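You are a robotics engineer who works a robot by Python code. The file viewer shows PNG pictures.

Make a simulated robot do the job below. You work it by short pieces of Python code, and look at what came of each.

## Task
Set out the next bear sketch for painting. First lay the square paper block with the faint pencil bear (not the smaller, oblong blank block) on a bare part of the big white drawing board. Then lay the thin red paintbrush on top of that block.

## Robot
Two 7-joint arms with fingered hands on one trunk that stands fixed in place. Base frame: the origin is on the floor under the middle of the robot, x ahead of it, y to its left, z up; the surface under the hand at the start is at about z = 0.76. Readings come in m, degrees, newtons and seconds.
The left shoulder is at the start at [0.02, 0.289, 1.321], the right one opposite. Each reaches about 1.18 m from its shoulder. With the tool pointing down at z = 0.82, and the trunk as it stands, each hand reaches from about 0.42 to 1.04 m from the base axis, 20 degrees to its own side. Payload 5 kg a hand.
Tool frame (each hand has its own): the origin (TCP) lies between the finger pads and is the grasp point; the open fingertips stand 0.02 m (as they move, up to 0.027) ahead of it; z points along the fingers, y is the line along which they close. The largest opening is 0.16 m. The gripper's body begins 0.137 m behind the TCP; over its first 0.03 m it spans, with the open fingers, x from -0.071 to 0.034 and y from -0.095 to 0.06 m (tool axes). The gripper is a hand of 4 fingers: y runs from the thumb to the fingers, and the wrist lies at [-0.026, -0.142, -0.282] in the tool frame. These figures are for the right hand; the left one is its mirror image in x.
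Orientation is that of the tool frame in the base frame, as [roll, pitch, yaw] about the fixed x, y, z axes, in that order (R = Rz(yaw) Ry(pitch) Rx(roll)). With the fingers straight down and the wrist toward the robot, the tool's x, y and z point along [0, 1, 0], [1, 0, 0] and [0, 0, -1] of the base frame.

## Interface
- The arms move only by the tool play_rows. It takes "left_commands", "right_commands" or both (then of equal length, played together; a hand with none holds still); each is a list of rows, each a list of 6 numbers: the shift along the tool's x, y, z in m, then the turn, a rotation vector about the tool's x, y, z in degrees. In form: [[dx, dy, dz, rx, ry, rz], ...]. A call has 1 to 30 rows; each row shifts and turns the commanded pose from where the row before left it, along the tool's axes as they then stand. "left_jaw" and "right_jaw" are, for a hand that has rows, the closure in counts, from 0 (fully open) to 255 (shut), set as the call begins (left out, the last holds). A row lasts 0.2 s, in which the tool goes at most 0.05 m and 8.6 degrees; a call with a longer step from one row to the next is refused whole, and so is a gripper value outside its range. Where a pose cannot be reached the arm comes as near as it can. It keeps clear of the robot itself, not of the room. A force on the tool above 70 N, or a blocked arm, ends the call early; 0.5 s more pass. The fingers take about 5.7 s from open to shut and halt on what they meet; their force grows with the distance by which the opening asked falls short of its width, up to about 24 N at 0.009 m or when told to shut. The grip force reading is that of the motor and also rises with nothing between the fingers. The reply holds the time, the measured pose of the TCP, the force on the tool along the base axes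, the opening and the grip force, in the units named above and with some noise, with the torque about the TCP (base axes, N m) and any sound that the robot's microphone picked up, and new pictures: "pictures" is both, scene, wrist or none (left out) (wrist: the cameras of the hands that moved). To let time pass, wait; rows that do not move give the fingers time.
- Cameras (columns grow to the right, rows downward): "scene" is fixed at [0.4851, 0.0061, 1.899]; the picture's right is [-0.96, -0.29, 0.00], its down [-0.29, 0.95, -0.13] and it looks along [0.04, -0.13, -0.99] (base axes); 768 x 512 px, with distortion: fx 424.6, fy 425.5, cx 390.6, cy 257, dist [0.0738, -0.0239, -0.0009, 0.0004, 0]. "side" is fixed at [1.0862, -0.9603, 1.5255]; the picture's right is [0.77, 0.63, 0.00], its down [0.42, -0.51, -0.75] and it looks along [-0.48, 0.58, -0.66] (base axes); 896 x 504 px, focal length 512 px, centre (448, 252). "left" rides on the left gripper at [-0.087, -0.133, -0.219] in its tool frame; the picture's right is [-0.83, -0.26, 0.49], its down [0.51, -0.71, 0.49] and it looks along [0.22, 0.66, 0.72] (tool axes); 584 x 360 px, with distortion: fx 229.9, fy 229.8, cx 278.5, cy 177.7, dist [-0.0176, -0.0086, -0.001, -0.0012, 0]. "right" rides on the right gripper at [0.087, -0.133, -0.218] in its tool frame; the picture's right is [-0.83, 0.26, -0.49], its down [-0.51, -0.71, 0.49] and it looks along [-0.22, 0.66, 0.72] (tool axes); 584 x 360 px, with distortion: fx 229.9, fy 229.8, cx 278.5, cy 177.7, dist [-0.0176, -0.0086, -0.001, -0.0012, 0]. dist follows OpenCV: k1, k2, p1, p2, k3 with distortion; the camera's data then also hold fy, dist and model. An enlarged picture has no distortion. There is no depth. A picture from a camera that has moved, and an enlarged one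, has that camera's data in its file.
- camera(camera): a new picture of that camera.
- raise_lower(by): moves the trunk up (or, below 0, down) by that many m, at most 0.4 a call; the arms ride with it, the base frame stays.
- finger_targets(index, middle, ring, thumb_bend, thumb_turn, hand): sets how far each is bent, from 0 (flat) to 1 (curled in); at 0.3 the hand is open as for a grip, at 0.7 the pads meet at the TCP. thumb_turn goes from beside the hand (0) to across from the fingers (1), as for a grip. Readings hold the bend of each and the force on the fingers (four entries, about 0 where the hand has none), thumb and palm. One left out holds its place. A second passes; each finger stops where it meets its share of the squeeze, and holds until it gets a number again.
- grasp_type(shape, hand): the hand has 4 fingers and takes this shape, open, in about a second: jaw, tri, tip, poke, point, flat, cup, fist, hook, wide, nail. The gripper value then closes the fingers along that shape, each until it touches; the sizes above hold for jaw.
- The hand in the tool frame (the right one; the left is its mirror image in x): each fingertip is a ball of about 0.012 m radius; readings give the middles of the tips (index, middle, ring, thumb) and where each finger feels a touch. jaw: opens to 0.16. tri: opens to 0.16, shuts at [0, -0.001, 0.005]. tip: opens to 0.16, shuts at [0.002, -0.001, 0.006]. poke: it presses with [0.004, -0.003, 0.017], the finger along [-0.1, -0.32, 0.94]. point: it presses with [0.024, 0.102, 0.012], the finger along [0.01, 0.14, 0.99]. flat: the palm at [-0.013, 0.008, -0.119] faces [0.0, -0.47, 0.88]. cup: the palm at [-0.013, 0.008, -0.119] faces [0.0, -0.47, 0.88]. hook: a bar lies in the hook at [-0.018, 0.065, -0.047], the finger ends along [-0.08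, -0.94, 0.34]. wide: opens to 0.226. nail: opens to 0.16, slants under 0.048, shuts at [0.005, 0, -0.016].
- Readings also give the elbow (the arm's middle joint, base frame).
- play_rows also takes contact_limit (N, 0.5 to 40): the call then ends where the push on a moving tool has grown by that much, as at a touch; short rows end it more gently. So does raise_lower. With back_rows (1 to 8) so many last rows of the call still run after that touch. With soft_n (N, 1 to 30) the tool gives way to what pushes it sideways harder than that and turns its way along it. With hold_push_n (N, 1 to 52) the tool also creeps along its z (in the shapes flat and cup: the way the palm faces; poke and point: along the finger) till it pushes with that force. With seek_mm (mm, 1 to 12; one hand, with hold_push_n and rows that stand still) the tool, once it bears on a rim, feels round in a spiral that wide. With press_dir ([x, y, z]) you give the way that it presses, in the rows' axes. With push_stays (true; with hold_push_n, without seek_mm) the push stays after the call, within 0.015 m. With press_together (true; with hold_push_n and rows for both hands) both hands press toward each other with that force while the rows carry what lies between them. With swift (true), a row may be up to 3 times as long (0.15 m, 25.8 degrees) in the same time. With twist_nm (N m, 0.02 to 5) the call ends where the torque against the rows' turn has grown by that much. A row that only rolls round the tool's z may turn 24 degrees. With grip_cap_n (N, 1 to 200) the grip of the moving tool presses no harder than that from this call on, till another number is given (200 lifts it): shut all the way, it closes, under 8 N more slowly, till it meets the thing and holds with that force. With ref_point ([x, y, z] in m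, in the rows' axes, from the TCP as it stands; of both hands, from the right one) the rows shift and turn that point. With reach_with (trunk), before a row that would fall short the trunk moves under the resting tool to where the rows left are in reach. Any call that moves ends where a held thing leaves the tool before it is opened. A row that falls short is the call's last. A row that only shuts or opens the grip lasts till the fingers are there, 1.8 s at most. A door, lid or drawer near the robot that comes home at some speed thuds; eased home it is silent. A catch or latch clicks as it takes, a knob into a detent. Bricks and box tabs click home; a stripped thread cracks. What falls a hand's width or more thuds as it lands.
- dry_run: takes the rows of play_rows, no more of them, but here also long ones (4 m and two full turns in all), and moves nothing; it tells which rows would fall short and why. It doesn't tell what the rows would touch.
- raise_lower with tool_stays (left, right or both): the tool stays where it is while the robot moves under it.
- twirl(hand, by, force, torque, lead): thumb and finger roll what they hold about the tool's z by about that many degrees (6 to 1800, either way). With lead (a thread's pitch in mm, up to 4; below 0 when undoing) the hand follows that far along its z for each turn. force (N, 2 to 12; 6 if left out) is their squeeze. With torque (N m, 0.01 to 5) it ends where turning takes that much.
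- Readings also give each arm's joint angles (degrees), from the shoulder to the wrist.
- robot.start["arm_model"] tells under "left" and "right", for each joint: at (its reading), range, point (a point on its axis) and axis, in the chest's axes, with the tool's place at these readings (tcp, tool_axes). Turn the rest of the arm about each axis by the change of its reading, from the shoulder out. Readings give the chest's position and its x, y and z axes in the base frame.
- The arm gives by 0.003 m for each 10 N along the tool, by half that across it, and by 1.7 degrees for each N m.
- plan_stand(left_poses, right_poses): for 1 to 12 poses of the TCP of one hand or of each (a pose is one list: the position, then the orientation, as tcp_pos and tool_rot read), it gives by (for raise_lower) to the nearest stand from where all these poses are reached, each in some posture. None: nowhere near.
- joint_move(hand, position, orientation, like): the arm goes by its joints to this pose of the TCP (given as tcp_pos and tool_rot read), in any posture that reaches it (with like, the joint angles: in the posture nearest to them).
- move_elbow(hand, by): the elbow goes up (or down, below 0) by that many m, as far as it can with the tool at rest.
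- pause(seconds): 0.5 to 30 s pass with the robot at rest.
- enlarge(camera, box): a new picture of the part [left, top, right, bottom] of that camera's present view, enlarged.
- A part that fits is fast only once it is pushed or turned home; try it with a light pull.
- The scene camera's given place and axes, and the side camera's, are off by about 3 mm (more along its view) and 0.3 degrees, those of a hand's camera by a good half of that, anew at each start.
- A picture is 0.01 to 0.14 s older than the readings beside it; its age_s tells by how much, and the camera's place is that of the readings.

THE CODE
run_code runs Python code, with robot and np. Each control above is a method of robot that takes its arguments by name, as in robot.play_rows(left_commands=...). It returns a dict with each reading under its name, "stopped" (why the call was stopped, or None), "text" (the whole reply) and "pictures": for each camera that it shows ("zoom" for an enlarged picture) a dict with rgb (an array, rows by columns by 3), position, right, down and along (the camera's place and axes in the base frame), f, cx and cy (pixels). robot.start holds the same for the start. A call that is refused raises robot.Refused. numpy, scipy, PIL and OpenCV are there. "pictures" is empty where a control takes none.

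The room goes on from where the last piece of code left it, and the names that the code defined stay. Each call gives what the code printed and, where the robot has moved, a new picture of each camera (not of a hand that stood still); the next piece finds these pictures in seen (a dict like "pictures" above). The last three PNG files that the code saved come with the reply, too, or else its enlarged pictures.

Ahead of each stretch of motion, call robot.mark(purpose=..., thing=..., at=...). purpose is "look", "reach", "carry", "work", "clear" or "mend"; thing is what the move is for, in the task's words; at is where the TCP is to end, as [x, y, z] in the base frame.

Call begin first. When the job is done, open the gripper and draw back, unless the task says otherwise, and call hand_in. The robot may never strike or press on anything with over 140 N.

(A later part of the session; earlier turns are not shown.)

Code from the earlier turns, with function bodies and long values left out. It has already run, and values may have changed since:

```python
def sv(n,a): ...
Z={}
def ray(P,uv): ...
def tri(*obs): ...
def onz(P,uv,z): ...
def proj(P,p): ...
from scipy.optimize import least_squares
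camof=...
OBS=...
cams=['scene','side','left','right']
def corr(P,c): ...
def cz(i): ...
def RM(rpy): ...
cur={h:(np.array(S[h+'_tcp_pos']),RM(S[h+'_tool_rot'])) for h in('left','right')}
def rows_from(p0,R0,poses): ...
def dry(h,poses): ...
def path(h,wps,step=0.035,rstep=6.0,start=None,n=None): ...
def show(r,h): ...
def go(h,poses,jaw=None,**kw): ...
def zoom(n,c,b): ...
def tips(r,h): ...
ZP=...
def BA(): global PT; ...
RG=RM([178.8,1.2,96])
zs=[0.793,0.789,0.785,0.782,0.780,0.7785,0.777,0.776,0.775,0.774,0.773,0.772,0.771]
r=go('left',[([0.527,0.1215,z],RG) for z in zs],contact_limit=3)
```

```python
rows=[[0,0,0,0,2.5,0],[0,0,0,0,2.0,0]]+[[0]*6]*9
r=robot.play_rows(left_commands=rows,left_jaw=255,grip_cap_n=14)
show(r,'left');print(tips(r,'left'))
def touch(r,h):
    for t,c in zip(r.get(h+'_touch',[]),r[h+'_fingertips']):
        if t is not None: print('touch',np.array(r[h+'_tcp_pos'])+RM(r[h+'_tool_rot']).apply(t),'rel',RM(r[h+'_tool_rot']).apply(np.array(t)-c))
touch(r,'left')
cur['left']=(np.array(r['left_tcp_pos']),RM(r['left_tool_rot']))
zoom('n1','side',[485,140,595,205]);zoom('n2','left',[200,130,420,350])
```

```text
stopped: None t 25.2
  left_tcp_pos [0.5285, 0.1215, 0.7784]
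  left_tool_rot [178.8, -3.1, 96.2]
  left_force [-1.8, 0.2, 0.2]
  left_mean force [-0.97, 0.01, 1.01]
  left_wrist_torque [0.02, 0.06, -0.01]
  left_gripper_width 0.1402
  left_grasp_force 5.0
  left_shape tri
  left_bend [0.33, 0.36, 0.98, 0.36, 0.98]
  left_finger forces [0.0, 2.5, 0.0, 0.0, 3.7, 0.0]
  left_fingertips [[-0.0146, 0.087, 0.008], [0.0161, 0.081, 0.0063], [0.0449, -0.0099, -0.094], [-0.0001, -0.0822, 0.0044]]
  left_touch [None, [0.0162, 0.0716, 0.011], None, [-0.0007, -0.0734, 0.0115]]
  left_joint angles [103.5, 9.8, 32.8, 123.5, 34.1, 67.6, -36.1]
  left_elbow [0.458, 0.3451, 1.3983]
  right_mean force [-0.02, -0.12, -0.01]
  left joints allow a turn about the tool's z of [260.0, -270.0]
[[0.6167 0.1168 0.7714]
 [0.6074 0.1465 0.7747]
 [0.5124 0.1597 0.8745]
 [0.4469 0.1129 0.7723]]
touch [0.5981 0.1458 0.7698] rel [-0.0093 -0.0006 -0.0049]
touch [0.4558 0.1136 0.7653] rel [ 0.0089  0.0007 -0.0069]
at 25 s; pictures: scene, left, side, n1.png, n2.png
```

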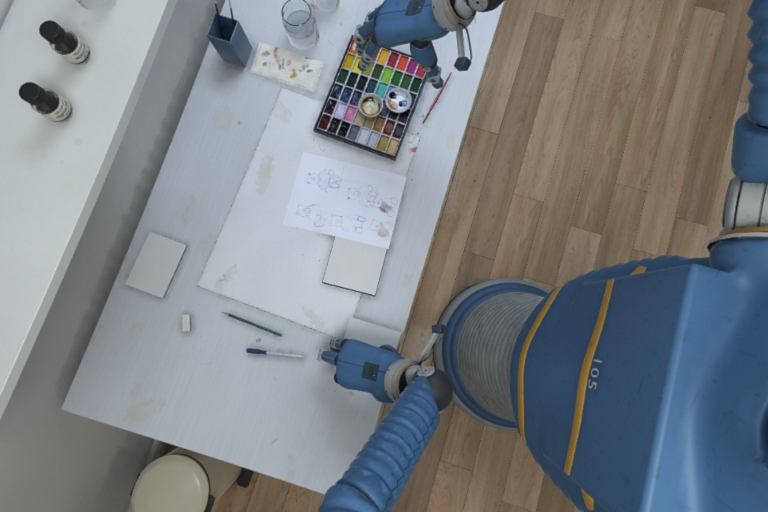

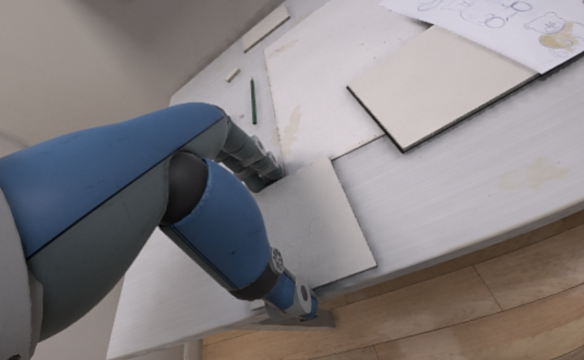

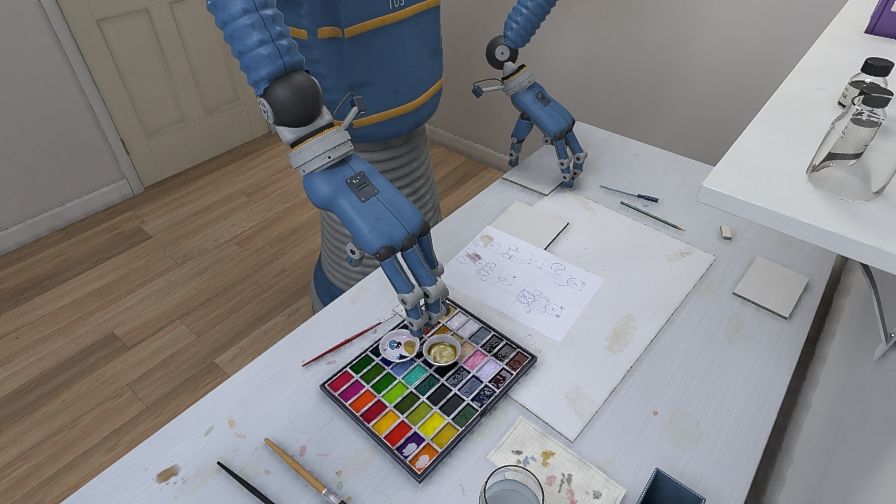

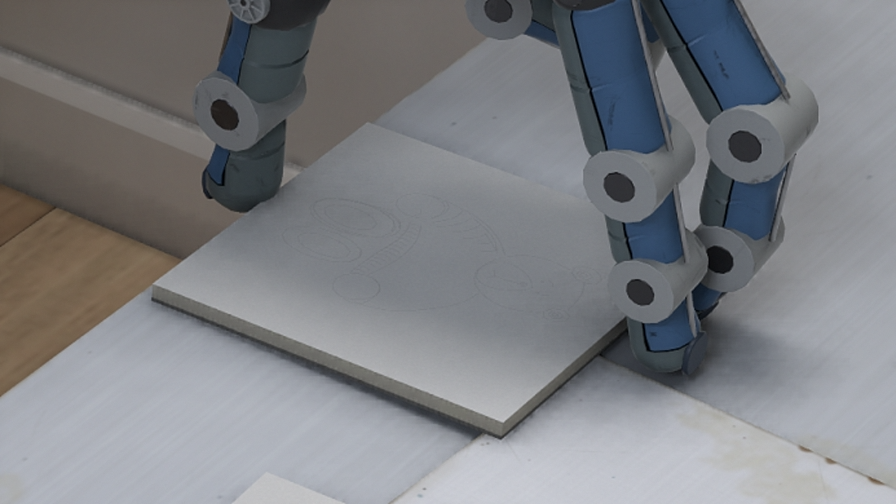

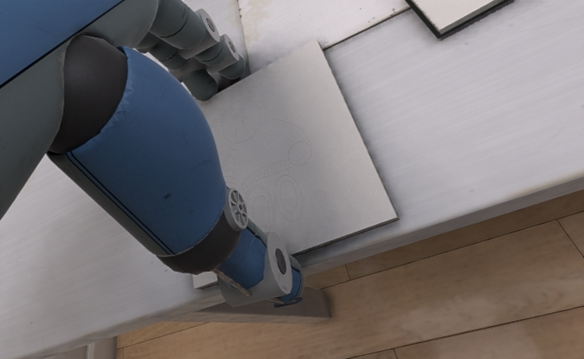

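```python
r=robot.finger_targets(thumb_bend=0.33,hand='left');show(r,'left');print(tips(r,'left'))
R=RM(r['left_tool_rot']);d=R.inv().apply([-0.0028,0,-0.0014])/3
r=robot.play_rows(left_commands=[[*map(float,d),-0.5,0,0]]*3);show(r,'left');print(tips(r,'left'));touch(r,'left')
zoom('n1','side',[485,140,595,205]);zoom('o2','scene',[320,305,410,365])
```

```text
stopped: None t 26.1
  left_tcp_pos [0.5288, 0.1214, 0.7787]
  left_tool_rot [179.0, -3.2, 96.2]
  left_force [1.0, 0.2, 3.1]
  left_mean force [-0.25, -0.04, 1.95]
  left_wrist_torque [-0.02, 0.14, 0.03]
  left_gripper_width 0.1551
  left_grasp_force 1.6
  left_shape fingers
  left_bend [0.33, 0.36, 0.98, 0.32, 0.99]
  left_finger forces [0.1, 1.0, 0.0, 0.1, 2.3, 0.0]
  left_fingertips [[-0.0146, 0.087, 0.008], [0.0161, 0.081, 0.0063], [0.0449, -0.0099, -0.094], [0.0015, -0.0833, 0.0064]]
  left_touch [None, [0.0153, 0.0709, 0.0117], None, [0.0007, -0.0745, 0.0139]]
  left_joint angles [103.6, 9.8, 32.8, 123.5, 34.3, 67.4, -36.2]
  left_elbow [0.458, 0.3451, 1.3983]
  right_mean force [0.17, -0.01, -0.01]
[[0.617  0.1167 0.7714]
 [0.6077 0.1464 0.7747]
 [0.5131 0.1595 0.8749]
 [0.4459 0.1143 0.7709]]
stopped: stopped in row 3 (left hand): the held thing left the tool; the commanded pose is now the measured one t 27.2
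  left_tcp_pos [0.5276, 0.1214, 0.776]
  left_tool_rot [177.3, -3.3, 96.4]
  left_force [0.5, 0.6, 0.3]
  left_wrist_torque [0.0, -0.05, -0.02]
  left_gripper_width 0.1604
  left_grasp_force 0.4
  left_shape fingers
  left_bend [0.33, 0.36, 0.98, 0.32, 0.99]
  left_finger forces [0.0, 0.4, 0.0, 0.1, 0.0, 0.1]
  left_fingertips [[-0.0146, 0.087, 0.008], [0.0161, 0.081, 0.0063], [0.0449, -0.0099, -0.094], [0.0031, -0.0882, 0.0044]]
  left_touch [None, [0.0161, 0.0699, 0.0116], None, None]
  left_joint angles [102.7, 9.3, 32.5, 123.9, 32.7, 69.9, -34.6]
  left_elbow [0.4599, 0.3412, 1.3901]
  left joints allow a turn about the tool's z of [260.0, -280.0]
  stopped in row 3 (left hand) the held thing left the tool; the commanded pose is now the measured one
[[0.6159 0.1169 0.7713]
 [0.6065 0.1466 0.7745]
 [0.509  0.159  0.8719]
 [0.4399 0.1152 0.7676]]
touch [0.5957 0.1457 0.7686] rel [-0.0108 -0.0009 -0.0058]
at 27 s; pictures: scene, left, side, n1.png, o2.png
```

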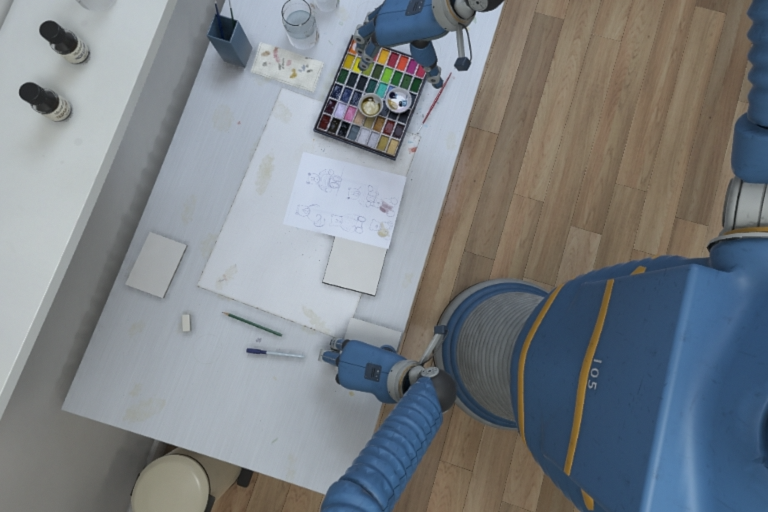

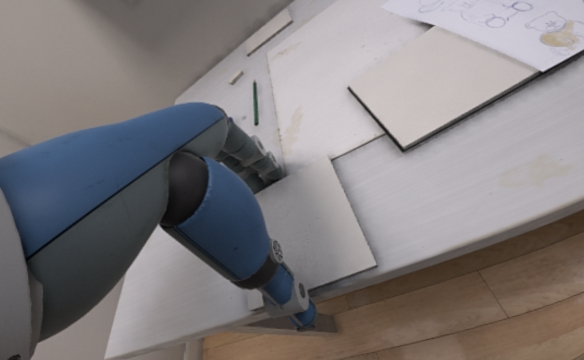

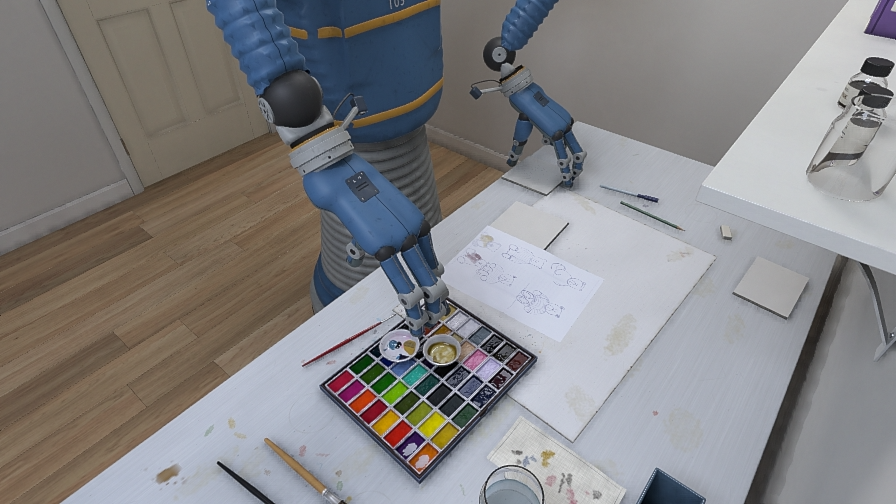

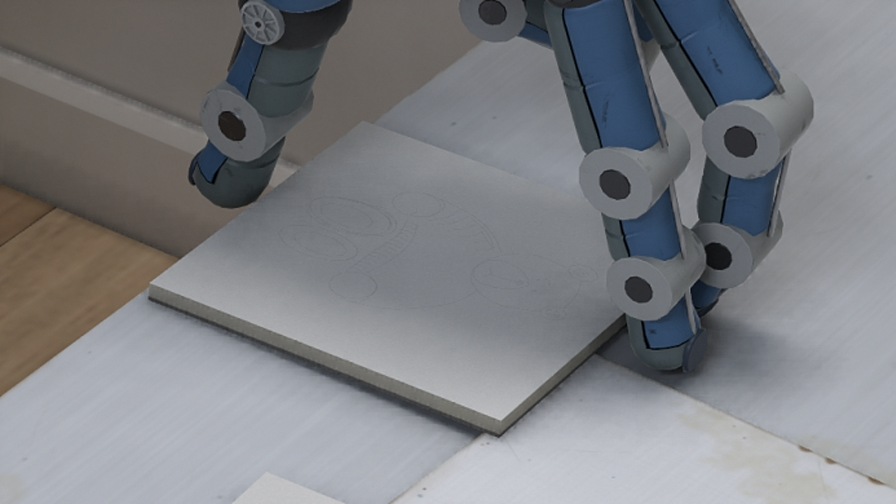

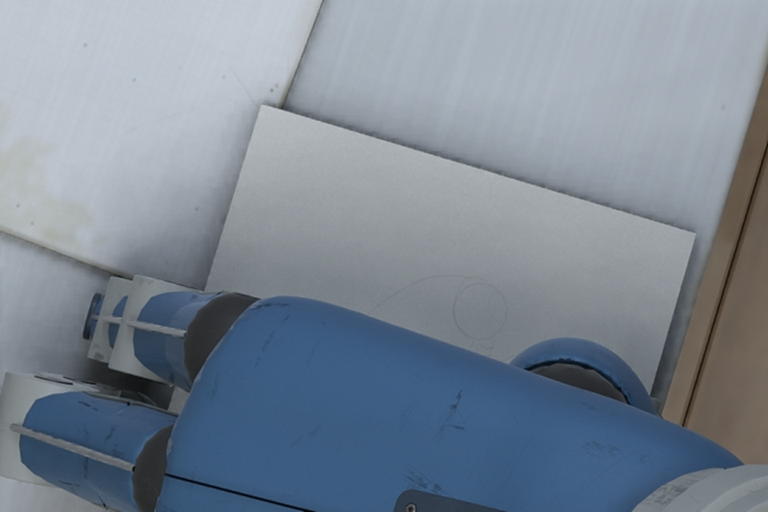

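```python
r=robot.finger_targets(index=0.47,middle=0.385,thumb_bend=0.43,hand='left');show(r,'left');print(tips(r,'left'));touch(r,'left')
zoom('n1','side',[485,140,595,205]);zoom('o2','scene',[320,305,410,365])
```

```text
stopped: None t 28.7
  left_tcp_pos [0.5226, 0.1227, 0.7766]
  left_tool_rot [177.7, -3.4, 96.2]
  left_force [-5.1, 0.3, 5.4]
  left_mean force [-1.64, 0.09, 1.58]
  left_wrist_torque [0.01, 0.29, -0.1]
  left_gripper_width 0.1466
  left_grasp_force 8.0
  left_shape fingers
  left_bend [0.35, 0.36, 0.98, 0.39, 0.97]
  left_finger forces [1.9, 3.1, 0.0, 0.0, 11.5, 0.0]
  left_fingertips [[-0.0108, 0.0809, 0.0065], [0.017, 0.0803, 0.006], [0.0449, -0.0099, -0.094], [-0.0028, -0.0797, 0.0039]]
  left_touch [[-0.0111, 0.0708, 0.0105], [0.0171, 0.0714, 0.0123], None, [-0.0041, -0.0724, 0.0095]]
  left_joint angles [102.9, 9.3, 32.5, 124.1, 33.1, 69.5, -34.9]
  left_elbow [0.458, 0.3441, 1.3908]
  right_mean force [-0.09, 0.09, 0.3]
[[0.6044 0.1209 0.7727]
 [0.6008 0.1484 0.7748]
 [0.5048 0.1603 0.8726]
 [0.4438 0.1118 0.7694]]
touch [0.5945 0.1198 0.7683] rel [-0.0099 -0.0011 -0.0044]
touch [0.5921 0.148  0.7682] rel [-0.0086 -0.0004 -0.0066]
touch [0.4514 0.1116 0.764 ] rel [ 0.0076 -0.0002 -0.0054]
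at 29 s; pictures: scene, left, side, n1.png, o2.png
```

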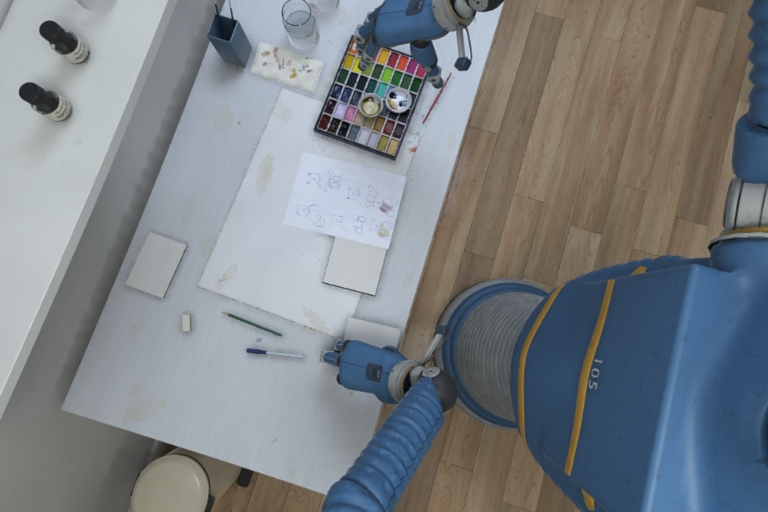

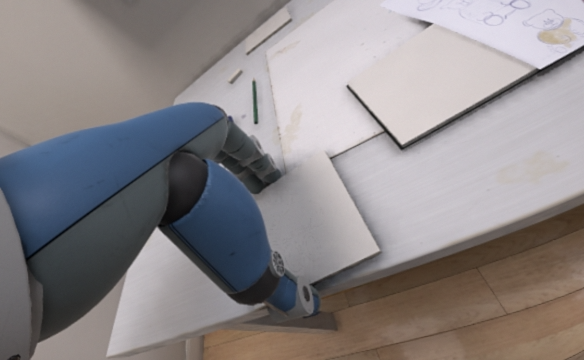

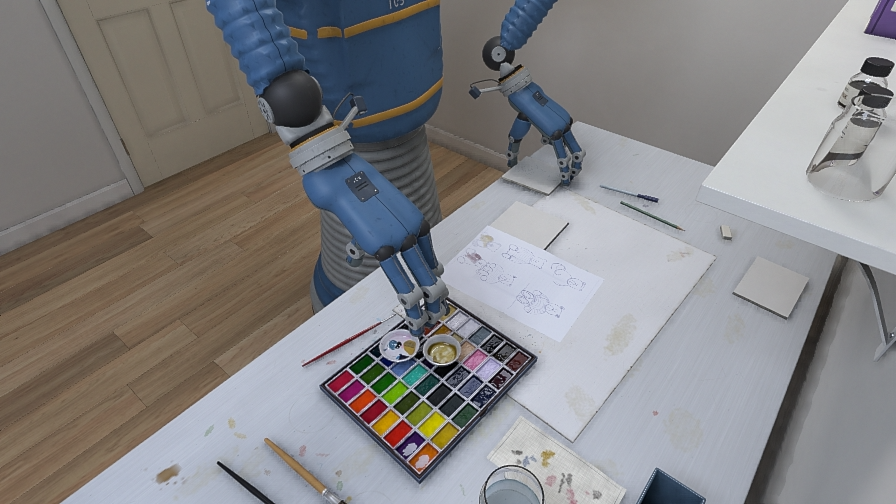

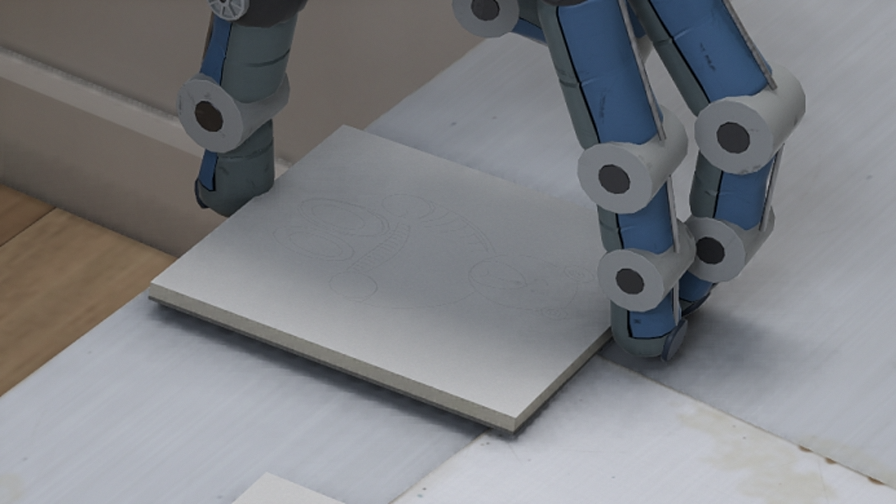

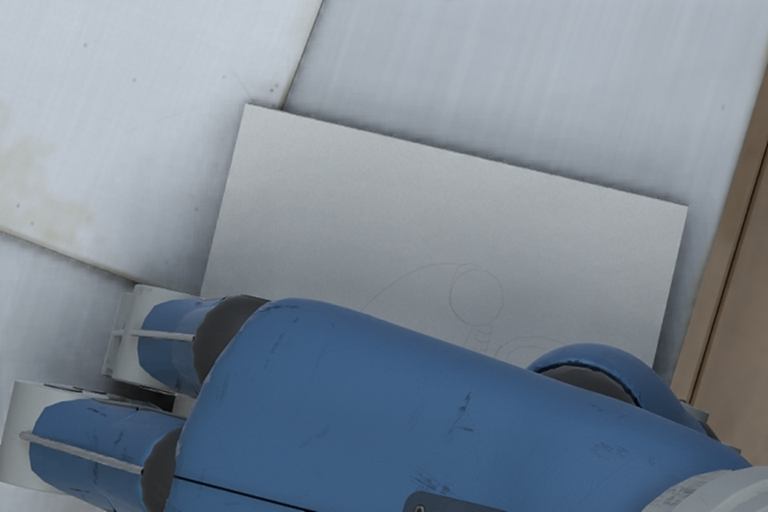

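```python
a=tri((cz('n1'),(516,418)),(cz('o2'),(245,104)));b=tri((cz('n1'),(149,283)),(cz('o2'),(688,206)));print(a,b)
a=a[0];b=b[0];e=(a-b)/np.linalg.norm(a-b)
for z in (0.766,0.767,0.768,0.769):
    c=onz(cz('n1'),(343,124),z);print(c,np.linalg.norm(c-b),(c-b)@e)
zoom('p1','side',[535,170,595,204]);zoom('p2','left',[230,135,340,205]);zoom('p3','side',[490,145,550,184])
```

```text
(array([0.5995, 0.0421, 0.7724]), [np.float64(4.5183148704513754e-05), np.float64(4.518314870458186e-05)]) (array([0.46  , 0.0311, 0.7729]), [np.float64(0.0002351334589195158), np.float64(0.0002351334589195453)])
[0.4479 0.1734 0.766 ] 0.14293301888174156 -0.0009127955267979104
[0.4487 0.1719 0.767 ] 0.14133464194246828 -0.00019381015596493898
[0.4496 0.1704 0.768 ] 0.13974610974135 0.0005251752148681764
[0.4504 0.1689 0.769 ] 0.13816776183739554 0.0012441605857011636
at 29 s; pictures: p1.png, p2.png, p3.png
```

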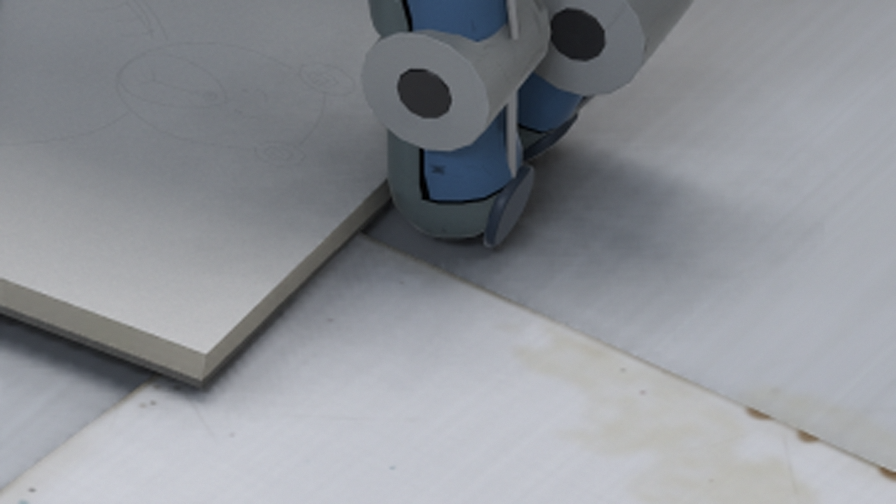

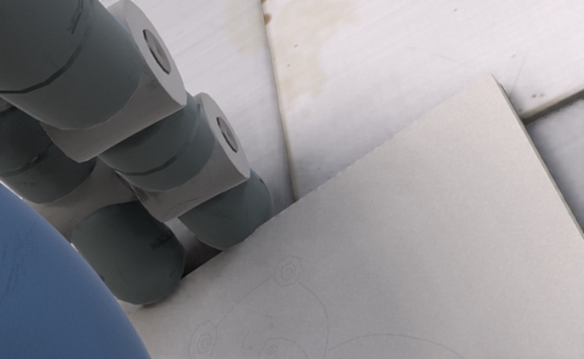

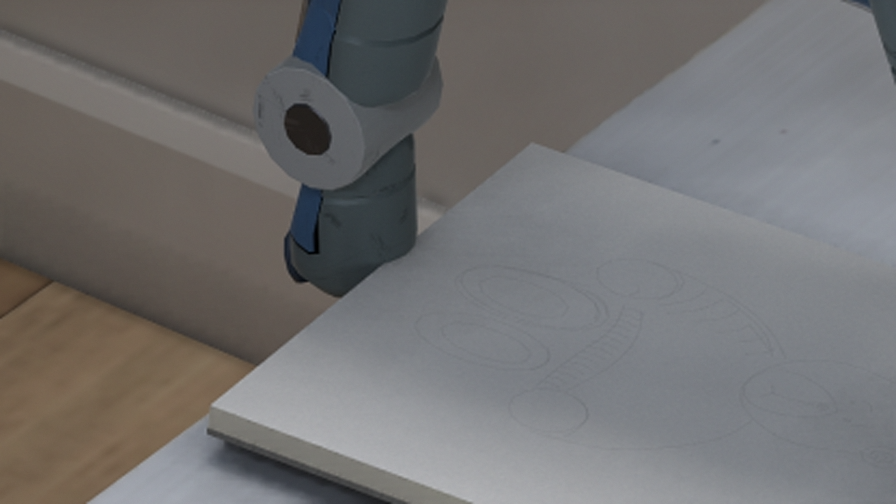

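```python
robot.mark(purpose='carry',thing='square paper block with the pencil bear',at=[0.84,-0.015,0.782])
R=RM(r['left_tool_rot'])
rows=[[*map(float,R.inv().apply([0,0,dz])),0,0,0] for dz in (0.001,0.0015,0.002,0.0025,0.0025,0.002)]
r=robot.play_rows(left_commands=rows);show(r,'left');print(tips(r,'left'));touch(r,'left')
zoom('n1','side',[485,140,595,205]);zoom('o2','scene',[320,305,410,365])
```

```text
stopped: None t 30.5
  left_tcp_pos [0.5265, 0.1237, 0.7888]
  left_tool_rot [177.4, -3.3, 96.3]
  left_force [0.5, -0.7, 0.0]
  left_wrist_torque [0.01, 0.05, 0.0]
  left_gripper_width 0.1192
  left_grasp_force 0.1
  left_shape fingers
  left_bend [0.37, 0.38, 0.98, 0.47, 0.98]
  left_finger forces [0.1, 0.1, 0.0, 0.0, 0.5, 0.1]
  left_fingertips [[-0.0108, 0.0759, 0.0072], [0.0202, 0.0771, 0.0063], [0.0449, -0.0099, -0.094], [-0.0048, -0.0587, 0.0047]]
  left_touch [None, None, None, [-0.005, -0.0568, 0.0178]]
  left_joint angles [104.2, 9.6, 32.8, 124.9, 33.6, 69.6, -34.9]
  left_elbow [0.4565, 0.345, 1.4009]
  left joints allow a turn about the tool's z of [260.0, -270.0]
[[0.6033 0.1216 0.7844]
 [0.6011 0.1524 0.7872]
 [0.5081 0.1614 0.8847]
 [0.4689 0.1129 0.7812]]
touch [0.4713 0.1138 0.7682] rel [ 0.0024  0.0008 -0.013 ]
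at 31 s; pictures: scene, left, side, n1.png, o2.png
```

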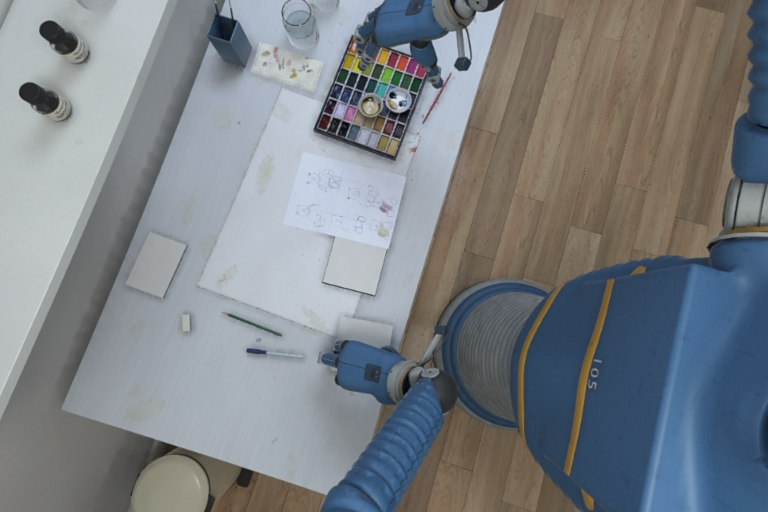

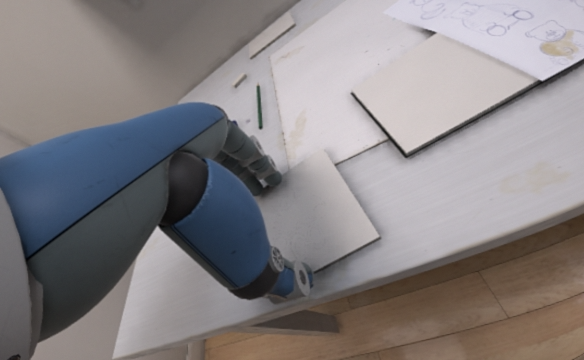

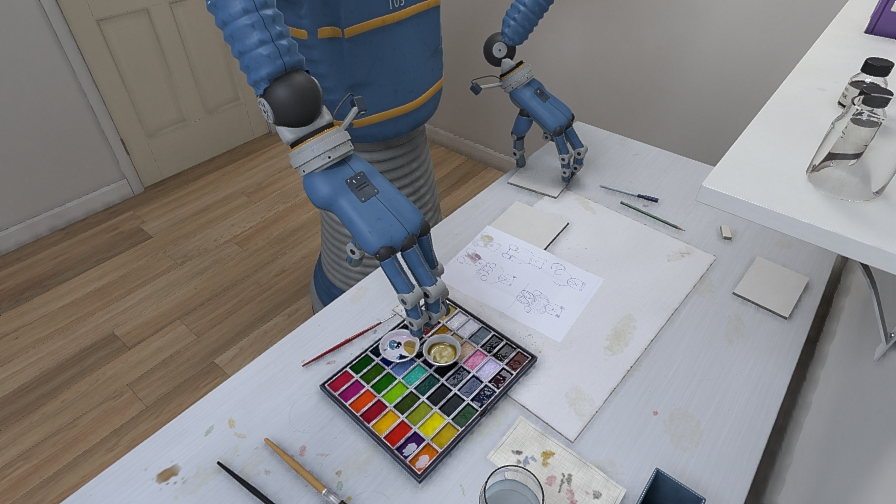

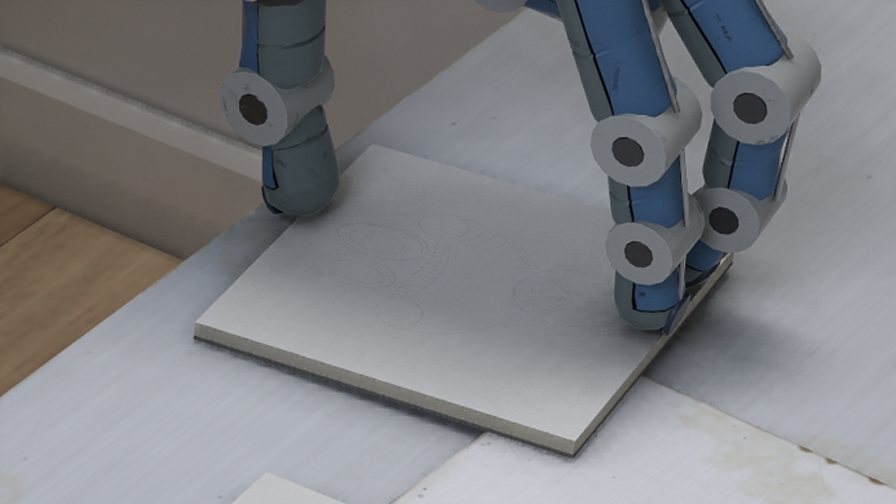

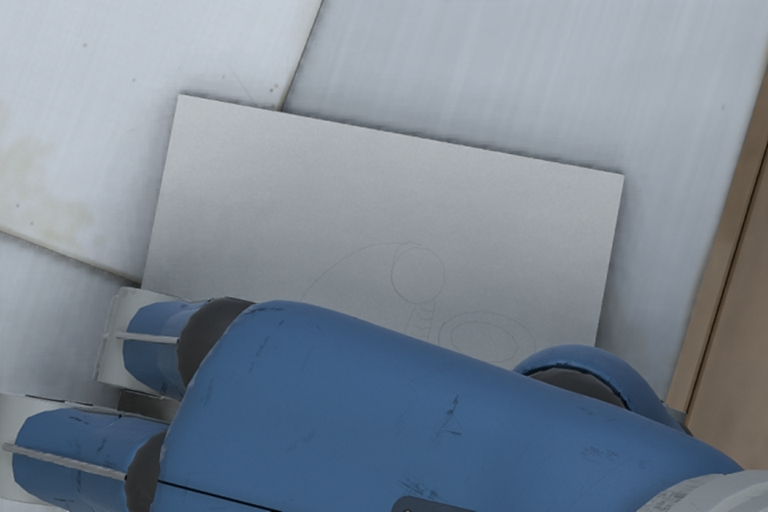

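```python
a=tri((cz('n1'),(574,442)),(cz('o2'),(179,95)));b=tri((cz('n1'),(195,323)),(cz('o2'),(624,175)));print(a,b)
a=a[0];b=b[0];e=(a-b)/np.linalg.norm(a-b);yaw=np.degrees(np.arctan2(e[1],e[0]));ctr=(a+b)/2+0.07*np.array([-e[1],e[0],0]);print('centre',ctr,yaw)
print('C',onz(cz('n1'),(372,145),0.7675),'D',onz(cz('n1'),(732,253),0.7712))
P=cz('n3')
NP=[onz(P,(471,321),0.765),onz(P,(623,359),0.765),onz(P,(657,226),0.77),onz(P,(507,189),0.77)];print('notepad',NP)
PE=[onz(P,(358,469),0.764),onz(P,(190,402),0.764)];print('pencil',PE)
print('sheet',onz(P,(361,154),0.765),onz(P,(661,224),0.772))
print('pen',onz(cz('k'),(318,402),0.765))
print('board',onz(P,(121,329),0.763),onz(P,(495,471),0.763),onz(P,(259,0),0.763))
```

```text
(array([0.62  , 0.0455, 0.7701]), [np.float64(0.00017674966547589252), np.float64(0.00017674966547556959)]) (array([0.4816, 0.0282, 0.7671]), [np.float64(9.579688908010601e-05), np.float64(9.57968890800608e-05)])
centre [0.5421 0.1063 0.7686] 7.139739981078662
C [0.4654 0.1654 0.7675] D [0.6047 0.1788 0.7712]
notepad [array([ 0.6967, -0.0223,  0.765 ]), array([ 0.5499, -0.0307,  0.765 ]), array([ 0.5566, -0.1591,  0.77  ]), array([ 0.7029, -0.151 ,  0.77  ])]
pencil [array([0.7531, 0.1382, 0.764 ]), array([0.923 , 0.1267, 0.764 ])]
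sheet [ 0.848  -0.1428  0.765 ] [ 0.5535 -0.1618  0.772 ]
pen [0.68   0.1698 0.765 ]
board [1.0092 0.0822 0.763 ] [0.6318 0.1025 0.763 ] [ 0.9944 -0.2586  0.763 ]
at 31 s; pictures: none, as the robot has not moved
```

```python
robot.mark(purpose='mend',thing='square paper block with the pencil bear',at=[0.547,0.091,0.778])
cur['left']=(np.array(r['left_tcp_pos']),RM(r['left_tool_rot']))
RG=RM([178.3,0,96.8])
r=go('left',path('left',[([0.531,0.116,0.797],RM([177.6,-2.5,96.4])),([0.547,0.091,0.804],RG)],n=5))
r=robot.grasp_type(shape='tip',hand='left');show(r,'left');print(tips(r,'left'))
zoom('n1','side',[485,130,605,205]);zoom('o2','scene',[320,305,410,365])
```

```text
stopped: None t 32.1
  left_tcp_pos [0.5472, 0.0898, 0.8018]
  left_tool_rot [178.3, 0.1, 97.1]
  left_force [0.6, 0.7, 0.4]
  left_wrist_torque [0.01, 0.02, -0.01]
  left_gripper_width 0.1183
  left_grasp_force 0.1
  left_shape fingers
  left_bend [0.37, 0.38, 0.98, 0.47, 0.98]
  left_finger forces [0.0, 0.0, 0.0, 0.0, 0.0, 0.0]
  left_fingertips [[-0.0108, 0.0759, 0.0072], [0.0202, 0.0771, 0.0063], [0.0449, -0.0099, -0.094], [-0.0054, -0.0573, 0.0052]]
  left_joint angles [105.7, 9.5, 35.5, 122.6, 36.2, 65.8, -35.8]
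  left_elbow [0.4549, 0.3429, 1.4149]
  left joints allow a turn about the tool's z of [260.0, -270.0]
stopped: None t 33.0
  left_tcp_pos [0.5468, 0.0894, 0.8015]
  left_tool_rot [178.2, 0.2, 97.1]
  left_force [0.1, -0.3, 0.4]
  left_wrist_torque [0.02, 0.01, -0.03]
  left_gripper_width 0.1505
  left_grasp_force 0.0
  left_shape tip
  left_bend [0.31, 0.9, 0.95, 0.34, 0.97]
  left_finger forces [0.1, 0.0, 0.0, 0.0, 0.1, 0.0]
  left_fingertips [[-0.0014, 0.0897, 0.0054], [0.0158, -0.0056, -0.0667], [0.045, -0.011, -0.0866], [-0.0009, -0.0906, 0.0044]]
  left_joint angles [105.6, 9.4, 35.5, 122.6, 36.1, 65.9, -35.7]
  left_elbow [0.4558, 0.3437, 1.4137]
[[0.6361 0.0991 0.7989]
 [0.5372 0.1044 0.8679]
 [0.5276 0.1327 0.8876]
 [0.4572 0.0773 0.7943]]
at 34 s; pictures: scene, left, side, n1.png, o2.png
```

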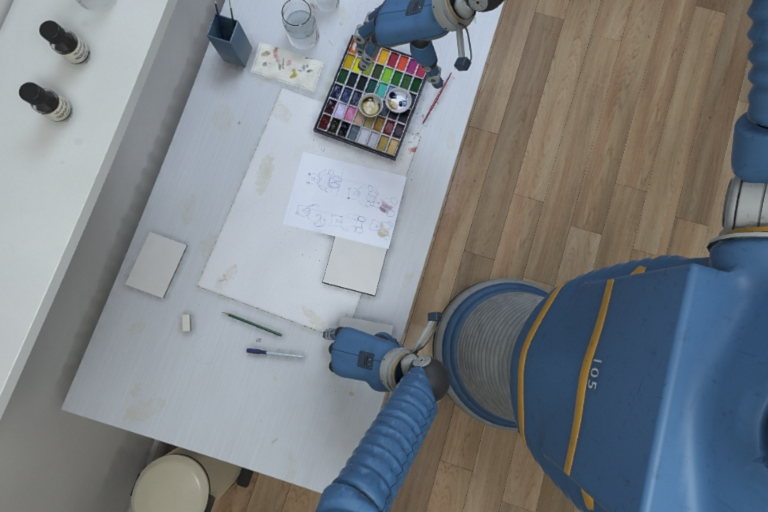

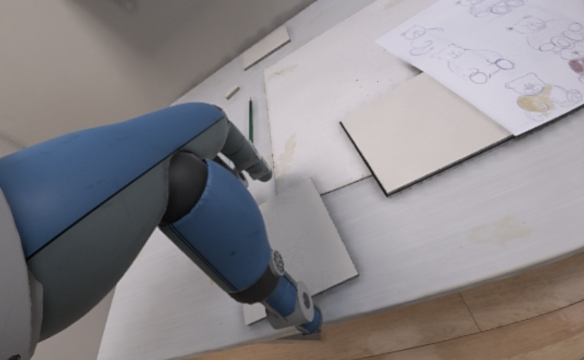

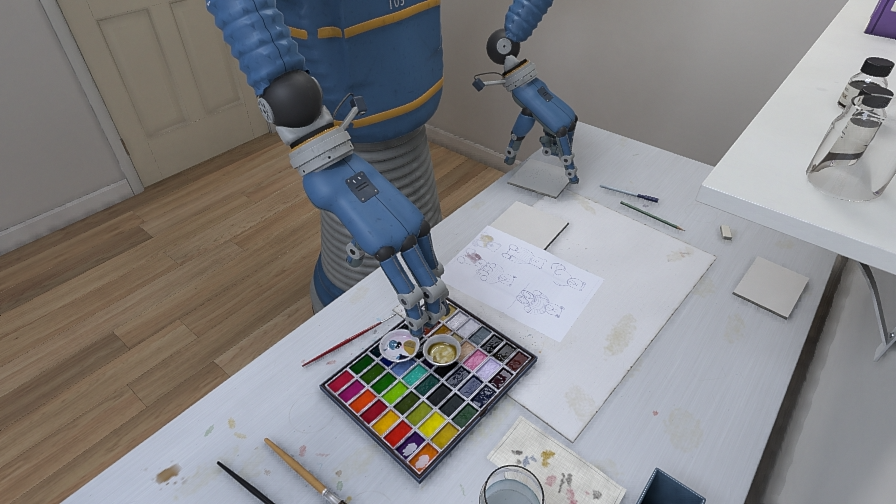

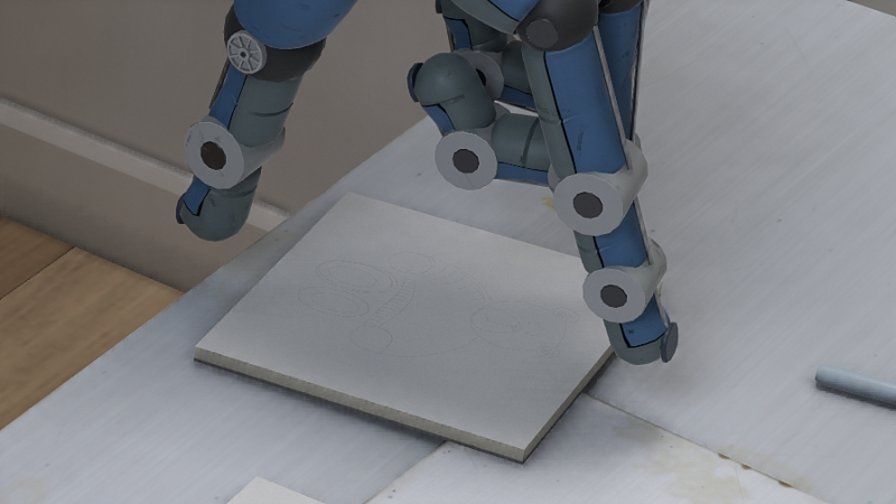

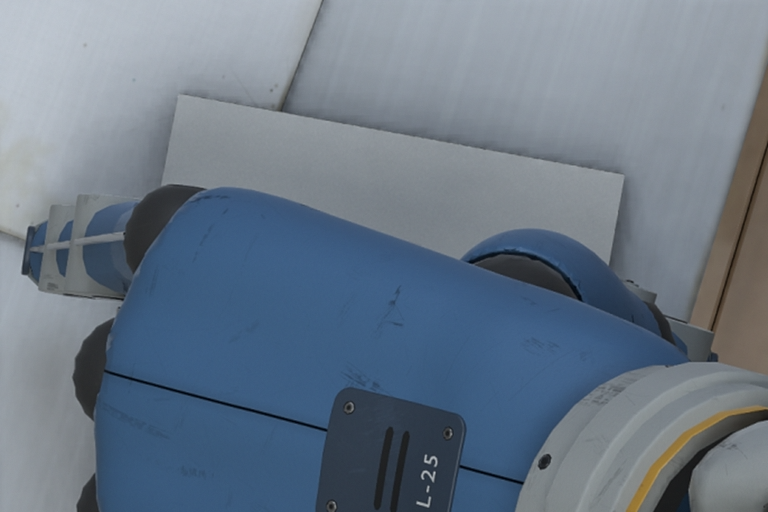

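```python
cur['left']=(np.array([0.547,0.0898,0.8022]),RM([178.25,0.1,97.0]))
RG=RM([178.5,0,96.8])
zs=[0.797,0.792,0.788,0.785,0.7825,0.781,0.780,0.779,0.778,0.777,0.776,0.775,0.774]
r=go('left',[([0.547,0.0905,z],RG) for z in zs],jaw=10,contact_limit=3)
print(tips(r,'left'));touch(r,'left')
if r['stopped'] and r['left_tcp_pos'][2]<0.7805:
    r=robot.play_rows(left_commands=[[0]*6]*9,left_jaw=52,grip_cap_n=8,hold_push_n=1.5)
    show(r,'left');print(tips(r,'left'));touch(r,'left')
zoom('n1','side',[485,130,605,205]);zoom('o2','scene',[320,305,410,365])
```

```text
stopped: stopped in row 13 (left hand): the force on the tool changed by as much as was asked; the commanded pose now lies on the row's line, as far along as the tool got t 38.9
  left_tcp_pos [0.5469, 0.0894, 0.7786]
  left_tool_rot [178.5, 0.0, 96.6]
  left_force [0.3, 1.3, 1.6]
  left_wrist_torque [-0.01, 0.06, 0.0]
  left_gripper_width 0.1515
  left_grasp_force 0.1
  left_shape tip
  left_bend [0.31, 0.93, 0.95, 0.34, 0.97]
  left_finger forces [0.1, 0.1, 0.0, 0.0, 0.6, 0.1]
  left_fingertips [[-0.0014, 0.0897, 0.0054], [0.016, -0.0066, -0.0732], [0.045, -0.011, -0.0866], [-0.0003, -0.0896, 0.0027]]
  left_touch [None, None, None, [-0.0002, -0.0896, 0.0167]]
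  left_joint angles [102.7, 9.1, 34.8, 120.4, 34.0, 65.7, -35.6]
  left_elbow [0.4604, 0.3408, 1.3897]
  left joints allow a turn about the tool's z of [260.0, -270.0]
  stopped in row 13 (left hand) the force on the tool changed by as much as was asked; the commanded pose now lies on the row's line, as far along as the tool got
[[0.6363 0.0983 0.7755]
 [0.5366 0.1043 0.8516]
 [0.5286 0.1326 0.8649]
 [0.458  0.0788 0.7736]]
touch [0.4584 0.079  0.7596] rel [ 0.0004  0.0001 -0.014 ]
stopped: None t 41.3
  left_tcp_pos [0.5454, 0.0885, 0.7802]
  left_tool_rot [178.7, 0.1, 96.5]
  left_force [-1.1, 0.1, 2.3]
  left_mean force [-1.32, -0.14, 2.31]
  left_wrist_torque [-0.01, 0.21, 0.02]
  left_gripper_width 0.1366
  left_grasp_force 5.5
  left_shape tip
  left_bend [0.35, 0.98, 0.99, 0.37, 0.98]
  left_finger forces [2.3, 0.0, 0.1, 0.0, 4.3, 0.1]
  left_fingertips [[0.0006, 0.0812, 0.0065], [0.0158, -0.0048, -0.0851], [0.0447, -0.0095, -0.0977], [-0.0001, -0.079, 0.0046]]
  left_touch [[0.0001, 0.0712, 0.0112], None, None, [-0.0015, -0.076, 0.0145]]
  left_joint angles [103.0, 9.2, 34.8, 120.5, 34.3, 65.4, -35.8]
  left_elbow [0.4612, 0.344, 1.3946]
  right_mean force [0.03, 0.06, -0.05]
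  left joints allow a turn about the tool's z of [260.0, -270.0]
[[0.6261 0.0983 0.7755]
 [0.5369 0.1036 0.8651]
 [0.5287 0.1318 0.8776]
 [0.467  0.0795 0.7738]]
touch [0.6164 0.0967 0.7706] rel [-0.0098 -0.0016 -0.0049]
touch [0.4704 0.0784 0.764 ] rel [ 0.0034 -0.001  -0.0098]
at 41 s; pictures: scene, left, side, n1.png, o2.png
```

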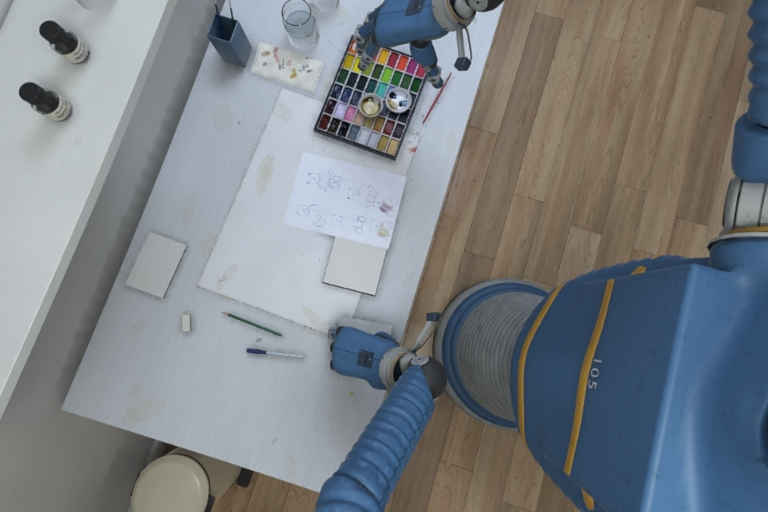

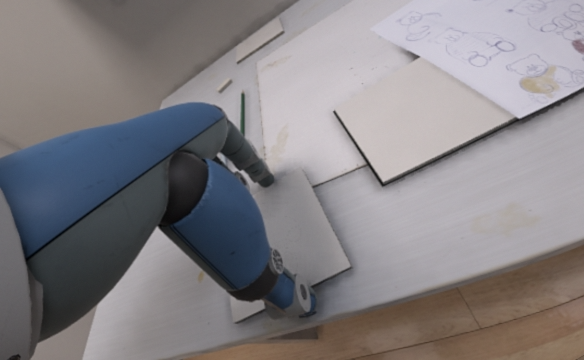

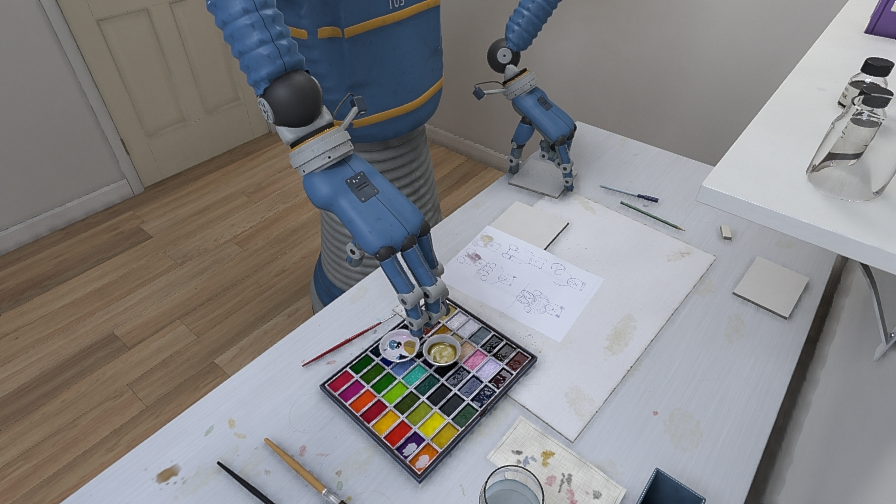

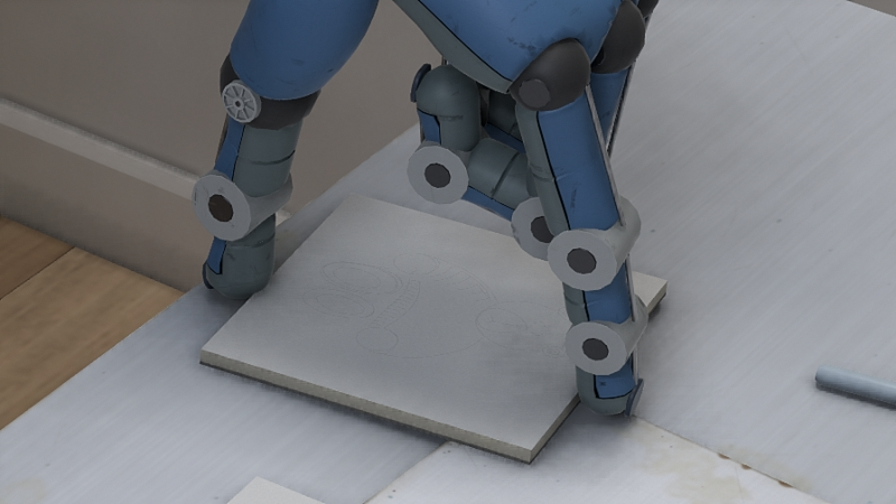

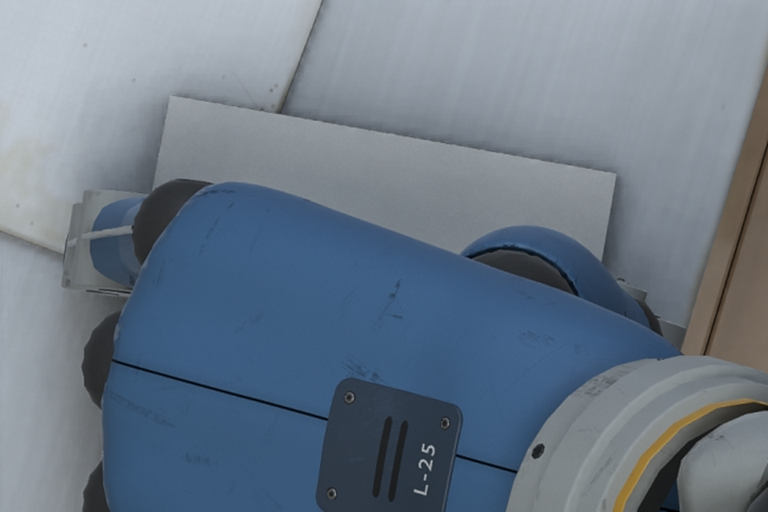

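```python
robot.mark(purpose='carry',thing='square paper block with the pencil bear',at=[0.825,-0.042,0.782])
cur['left']=(np.array(r['left_tcp_pos']),RG)
off=np.array([0.0174,0.0016,0])
def bp(cx,cy,yaw,roll,z):
    R=RM([roll,0,yaw]);o=R.apply(off);return (np.array([cx-o[0],cy-o[1],z]),R)
poses=path('left',[bp(0.565,0.087,94,178.75,0.7805),bp(0.615,0.060,89,179.9,0.7820),bp(0.675,0.054,87,179.95,0.7820)],step=0.009,rstep=2)
print(len(poses))
r=go('left',poses,hold_push_n=1.5);print(tips(r,'left'));touch(r,'left')
zoom('n1','side',[510,150,670,250]);zoom('o2','scene',[250,260,390,360])
```

```text
21
stopped: None t 46.0
  left_tcp_pos [0.6725, 0.0373, 0.7818]
  left_tool_rot [-179.6, 0.1, 87.1]
  left_force [-1.0, -0.4, 1.6]
  left_wrist_torque [-0.01, 0.11, 0.03]
  left_gripper_width 0.1351
  left_grasp_force 5.3
  left_shape tip
  left_bend [0.35, 0.98, 0.99, 0.38, 0.98]
  left_finger forces [2.7, 0.0, 0.1, 0.0, 4.4, 0.0]
  left_fingertips [[-0.0002, 0.0788, 0.007], [0.0158, -0.0048, -0.0851], [0.0447, -0.0095, -0.0977], [-0.0002, -0.0778, 0.0056]]
  left_touch [[0.0, 0.0702, 0.0122], None, None, [-0.0006, -0.0691, 0.0126]]
  left_joint angles [105.0, 4.4, 33.4, 100.5, 41.7, 43.3, -52.6]
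  left_elbow [0.457, 0.3037, 1.409]
  left joints allow a turn about the tool's z of [150.0, -140.0]
[[0.7511 0.0331 0.7743]
 [0.6691 0.0534 0.8669]
 [0.666  0.0826 0.8795]
 [0.5948 0.041  0.7767]]
touch [0.7425 0.0337 0.7691] rel [-0.0086  0.0006 -0.0051]
touch [0.6034 0.0402 0.7697] rel [ 0.0086 -0.0008 -0.0071]
at 46 s; pictures: scene, left, side, n1.png, o2.png
```

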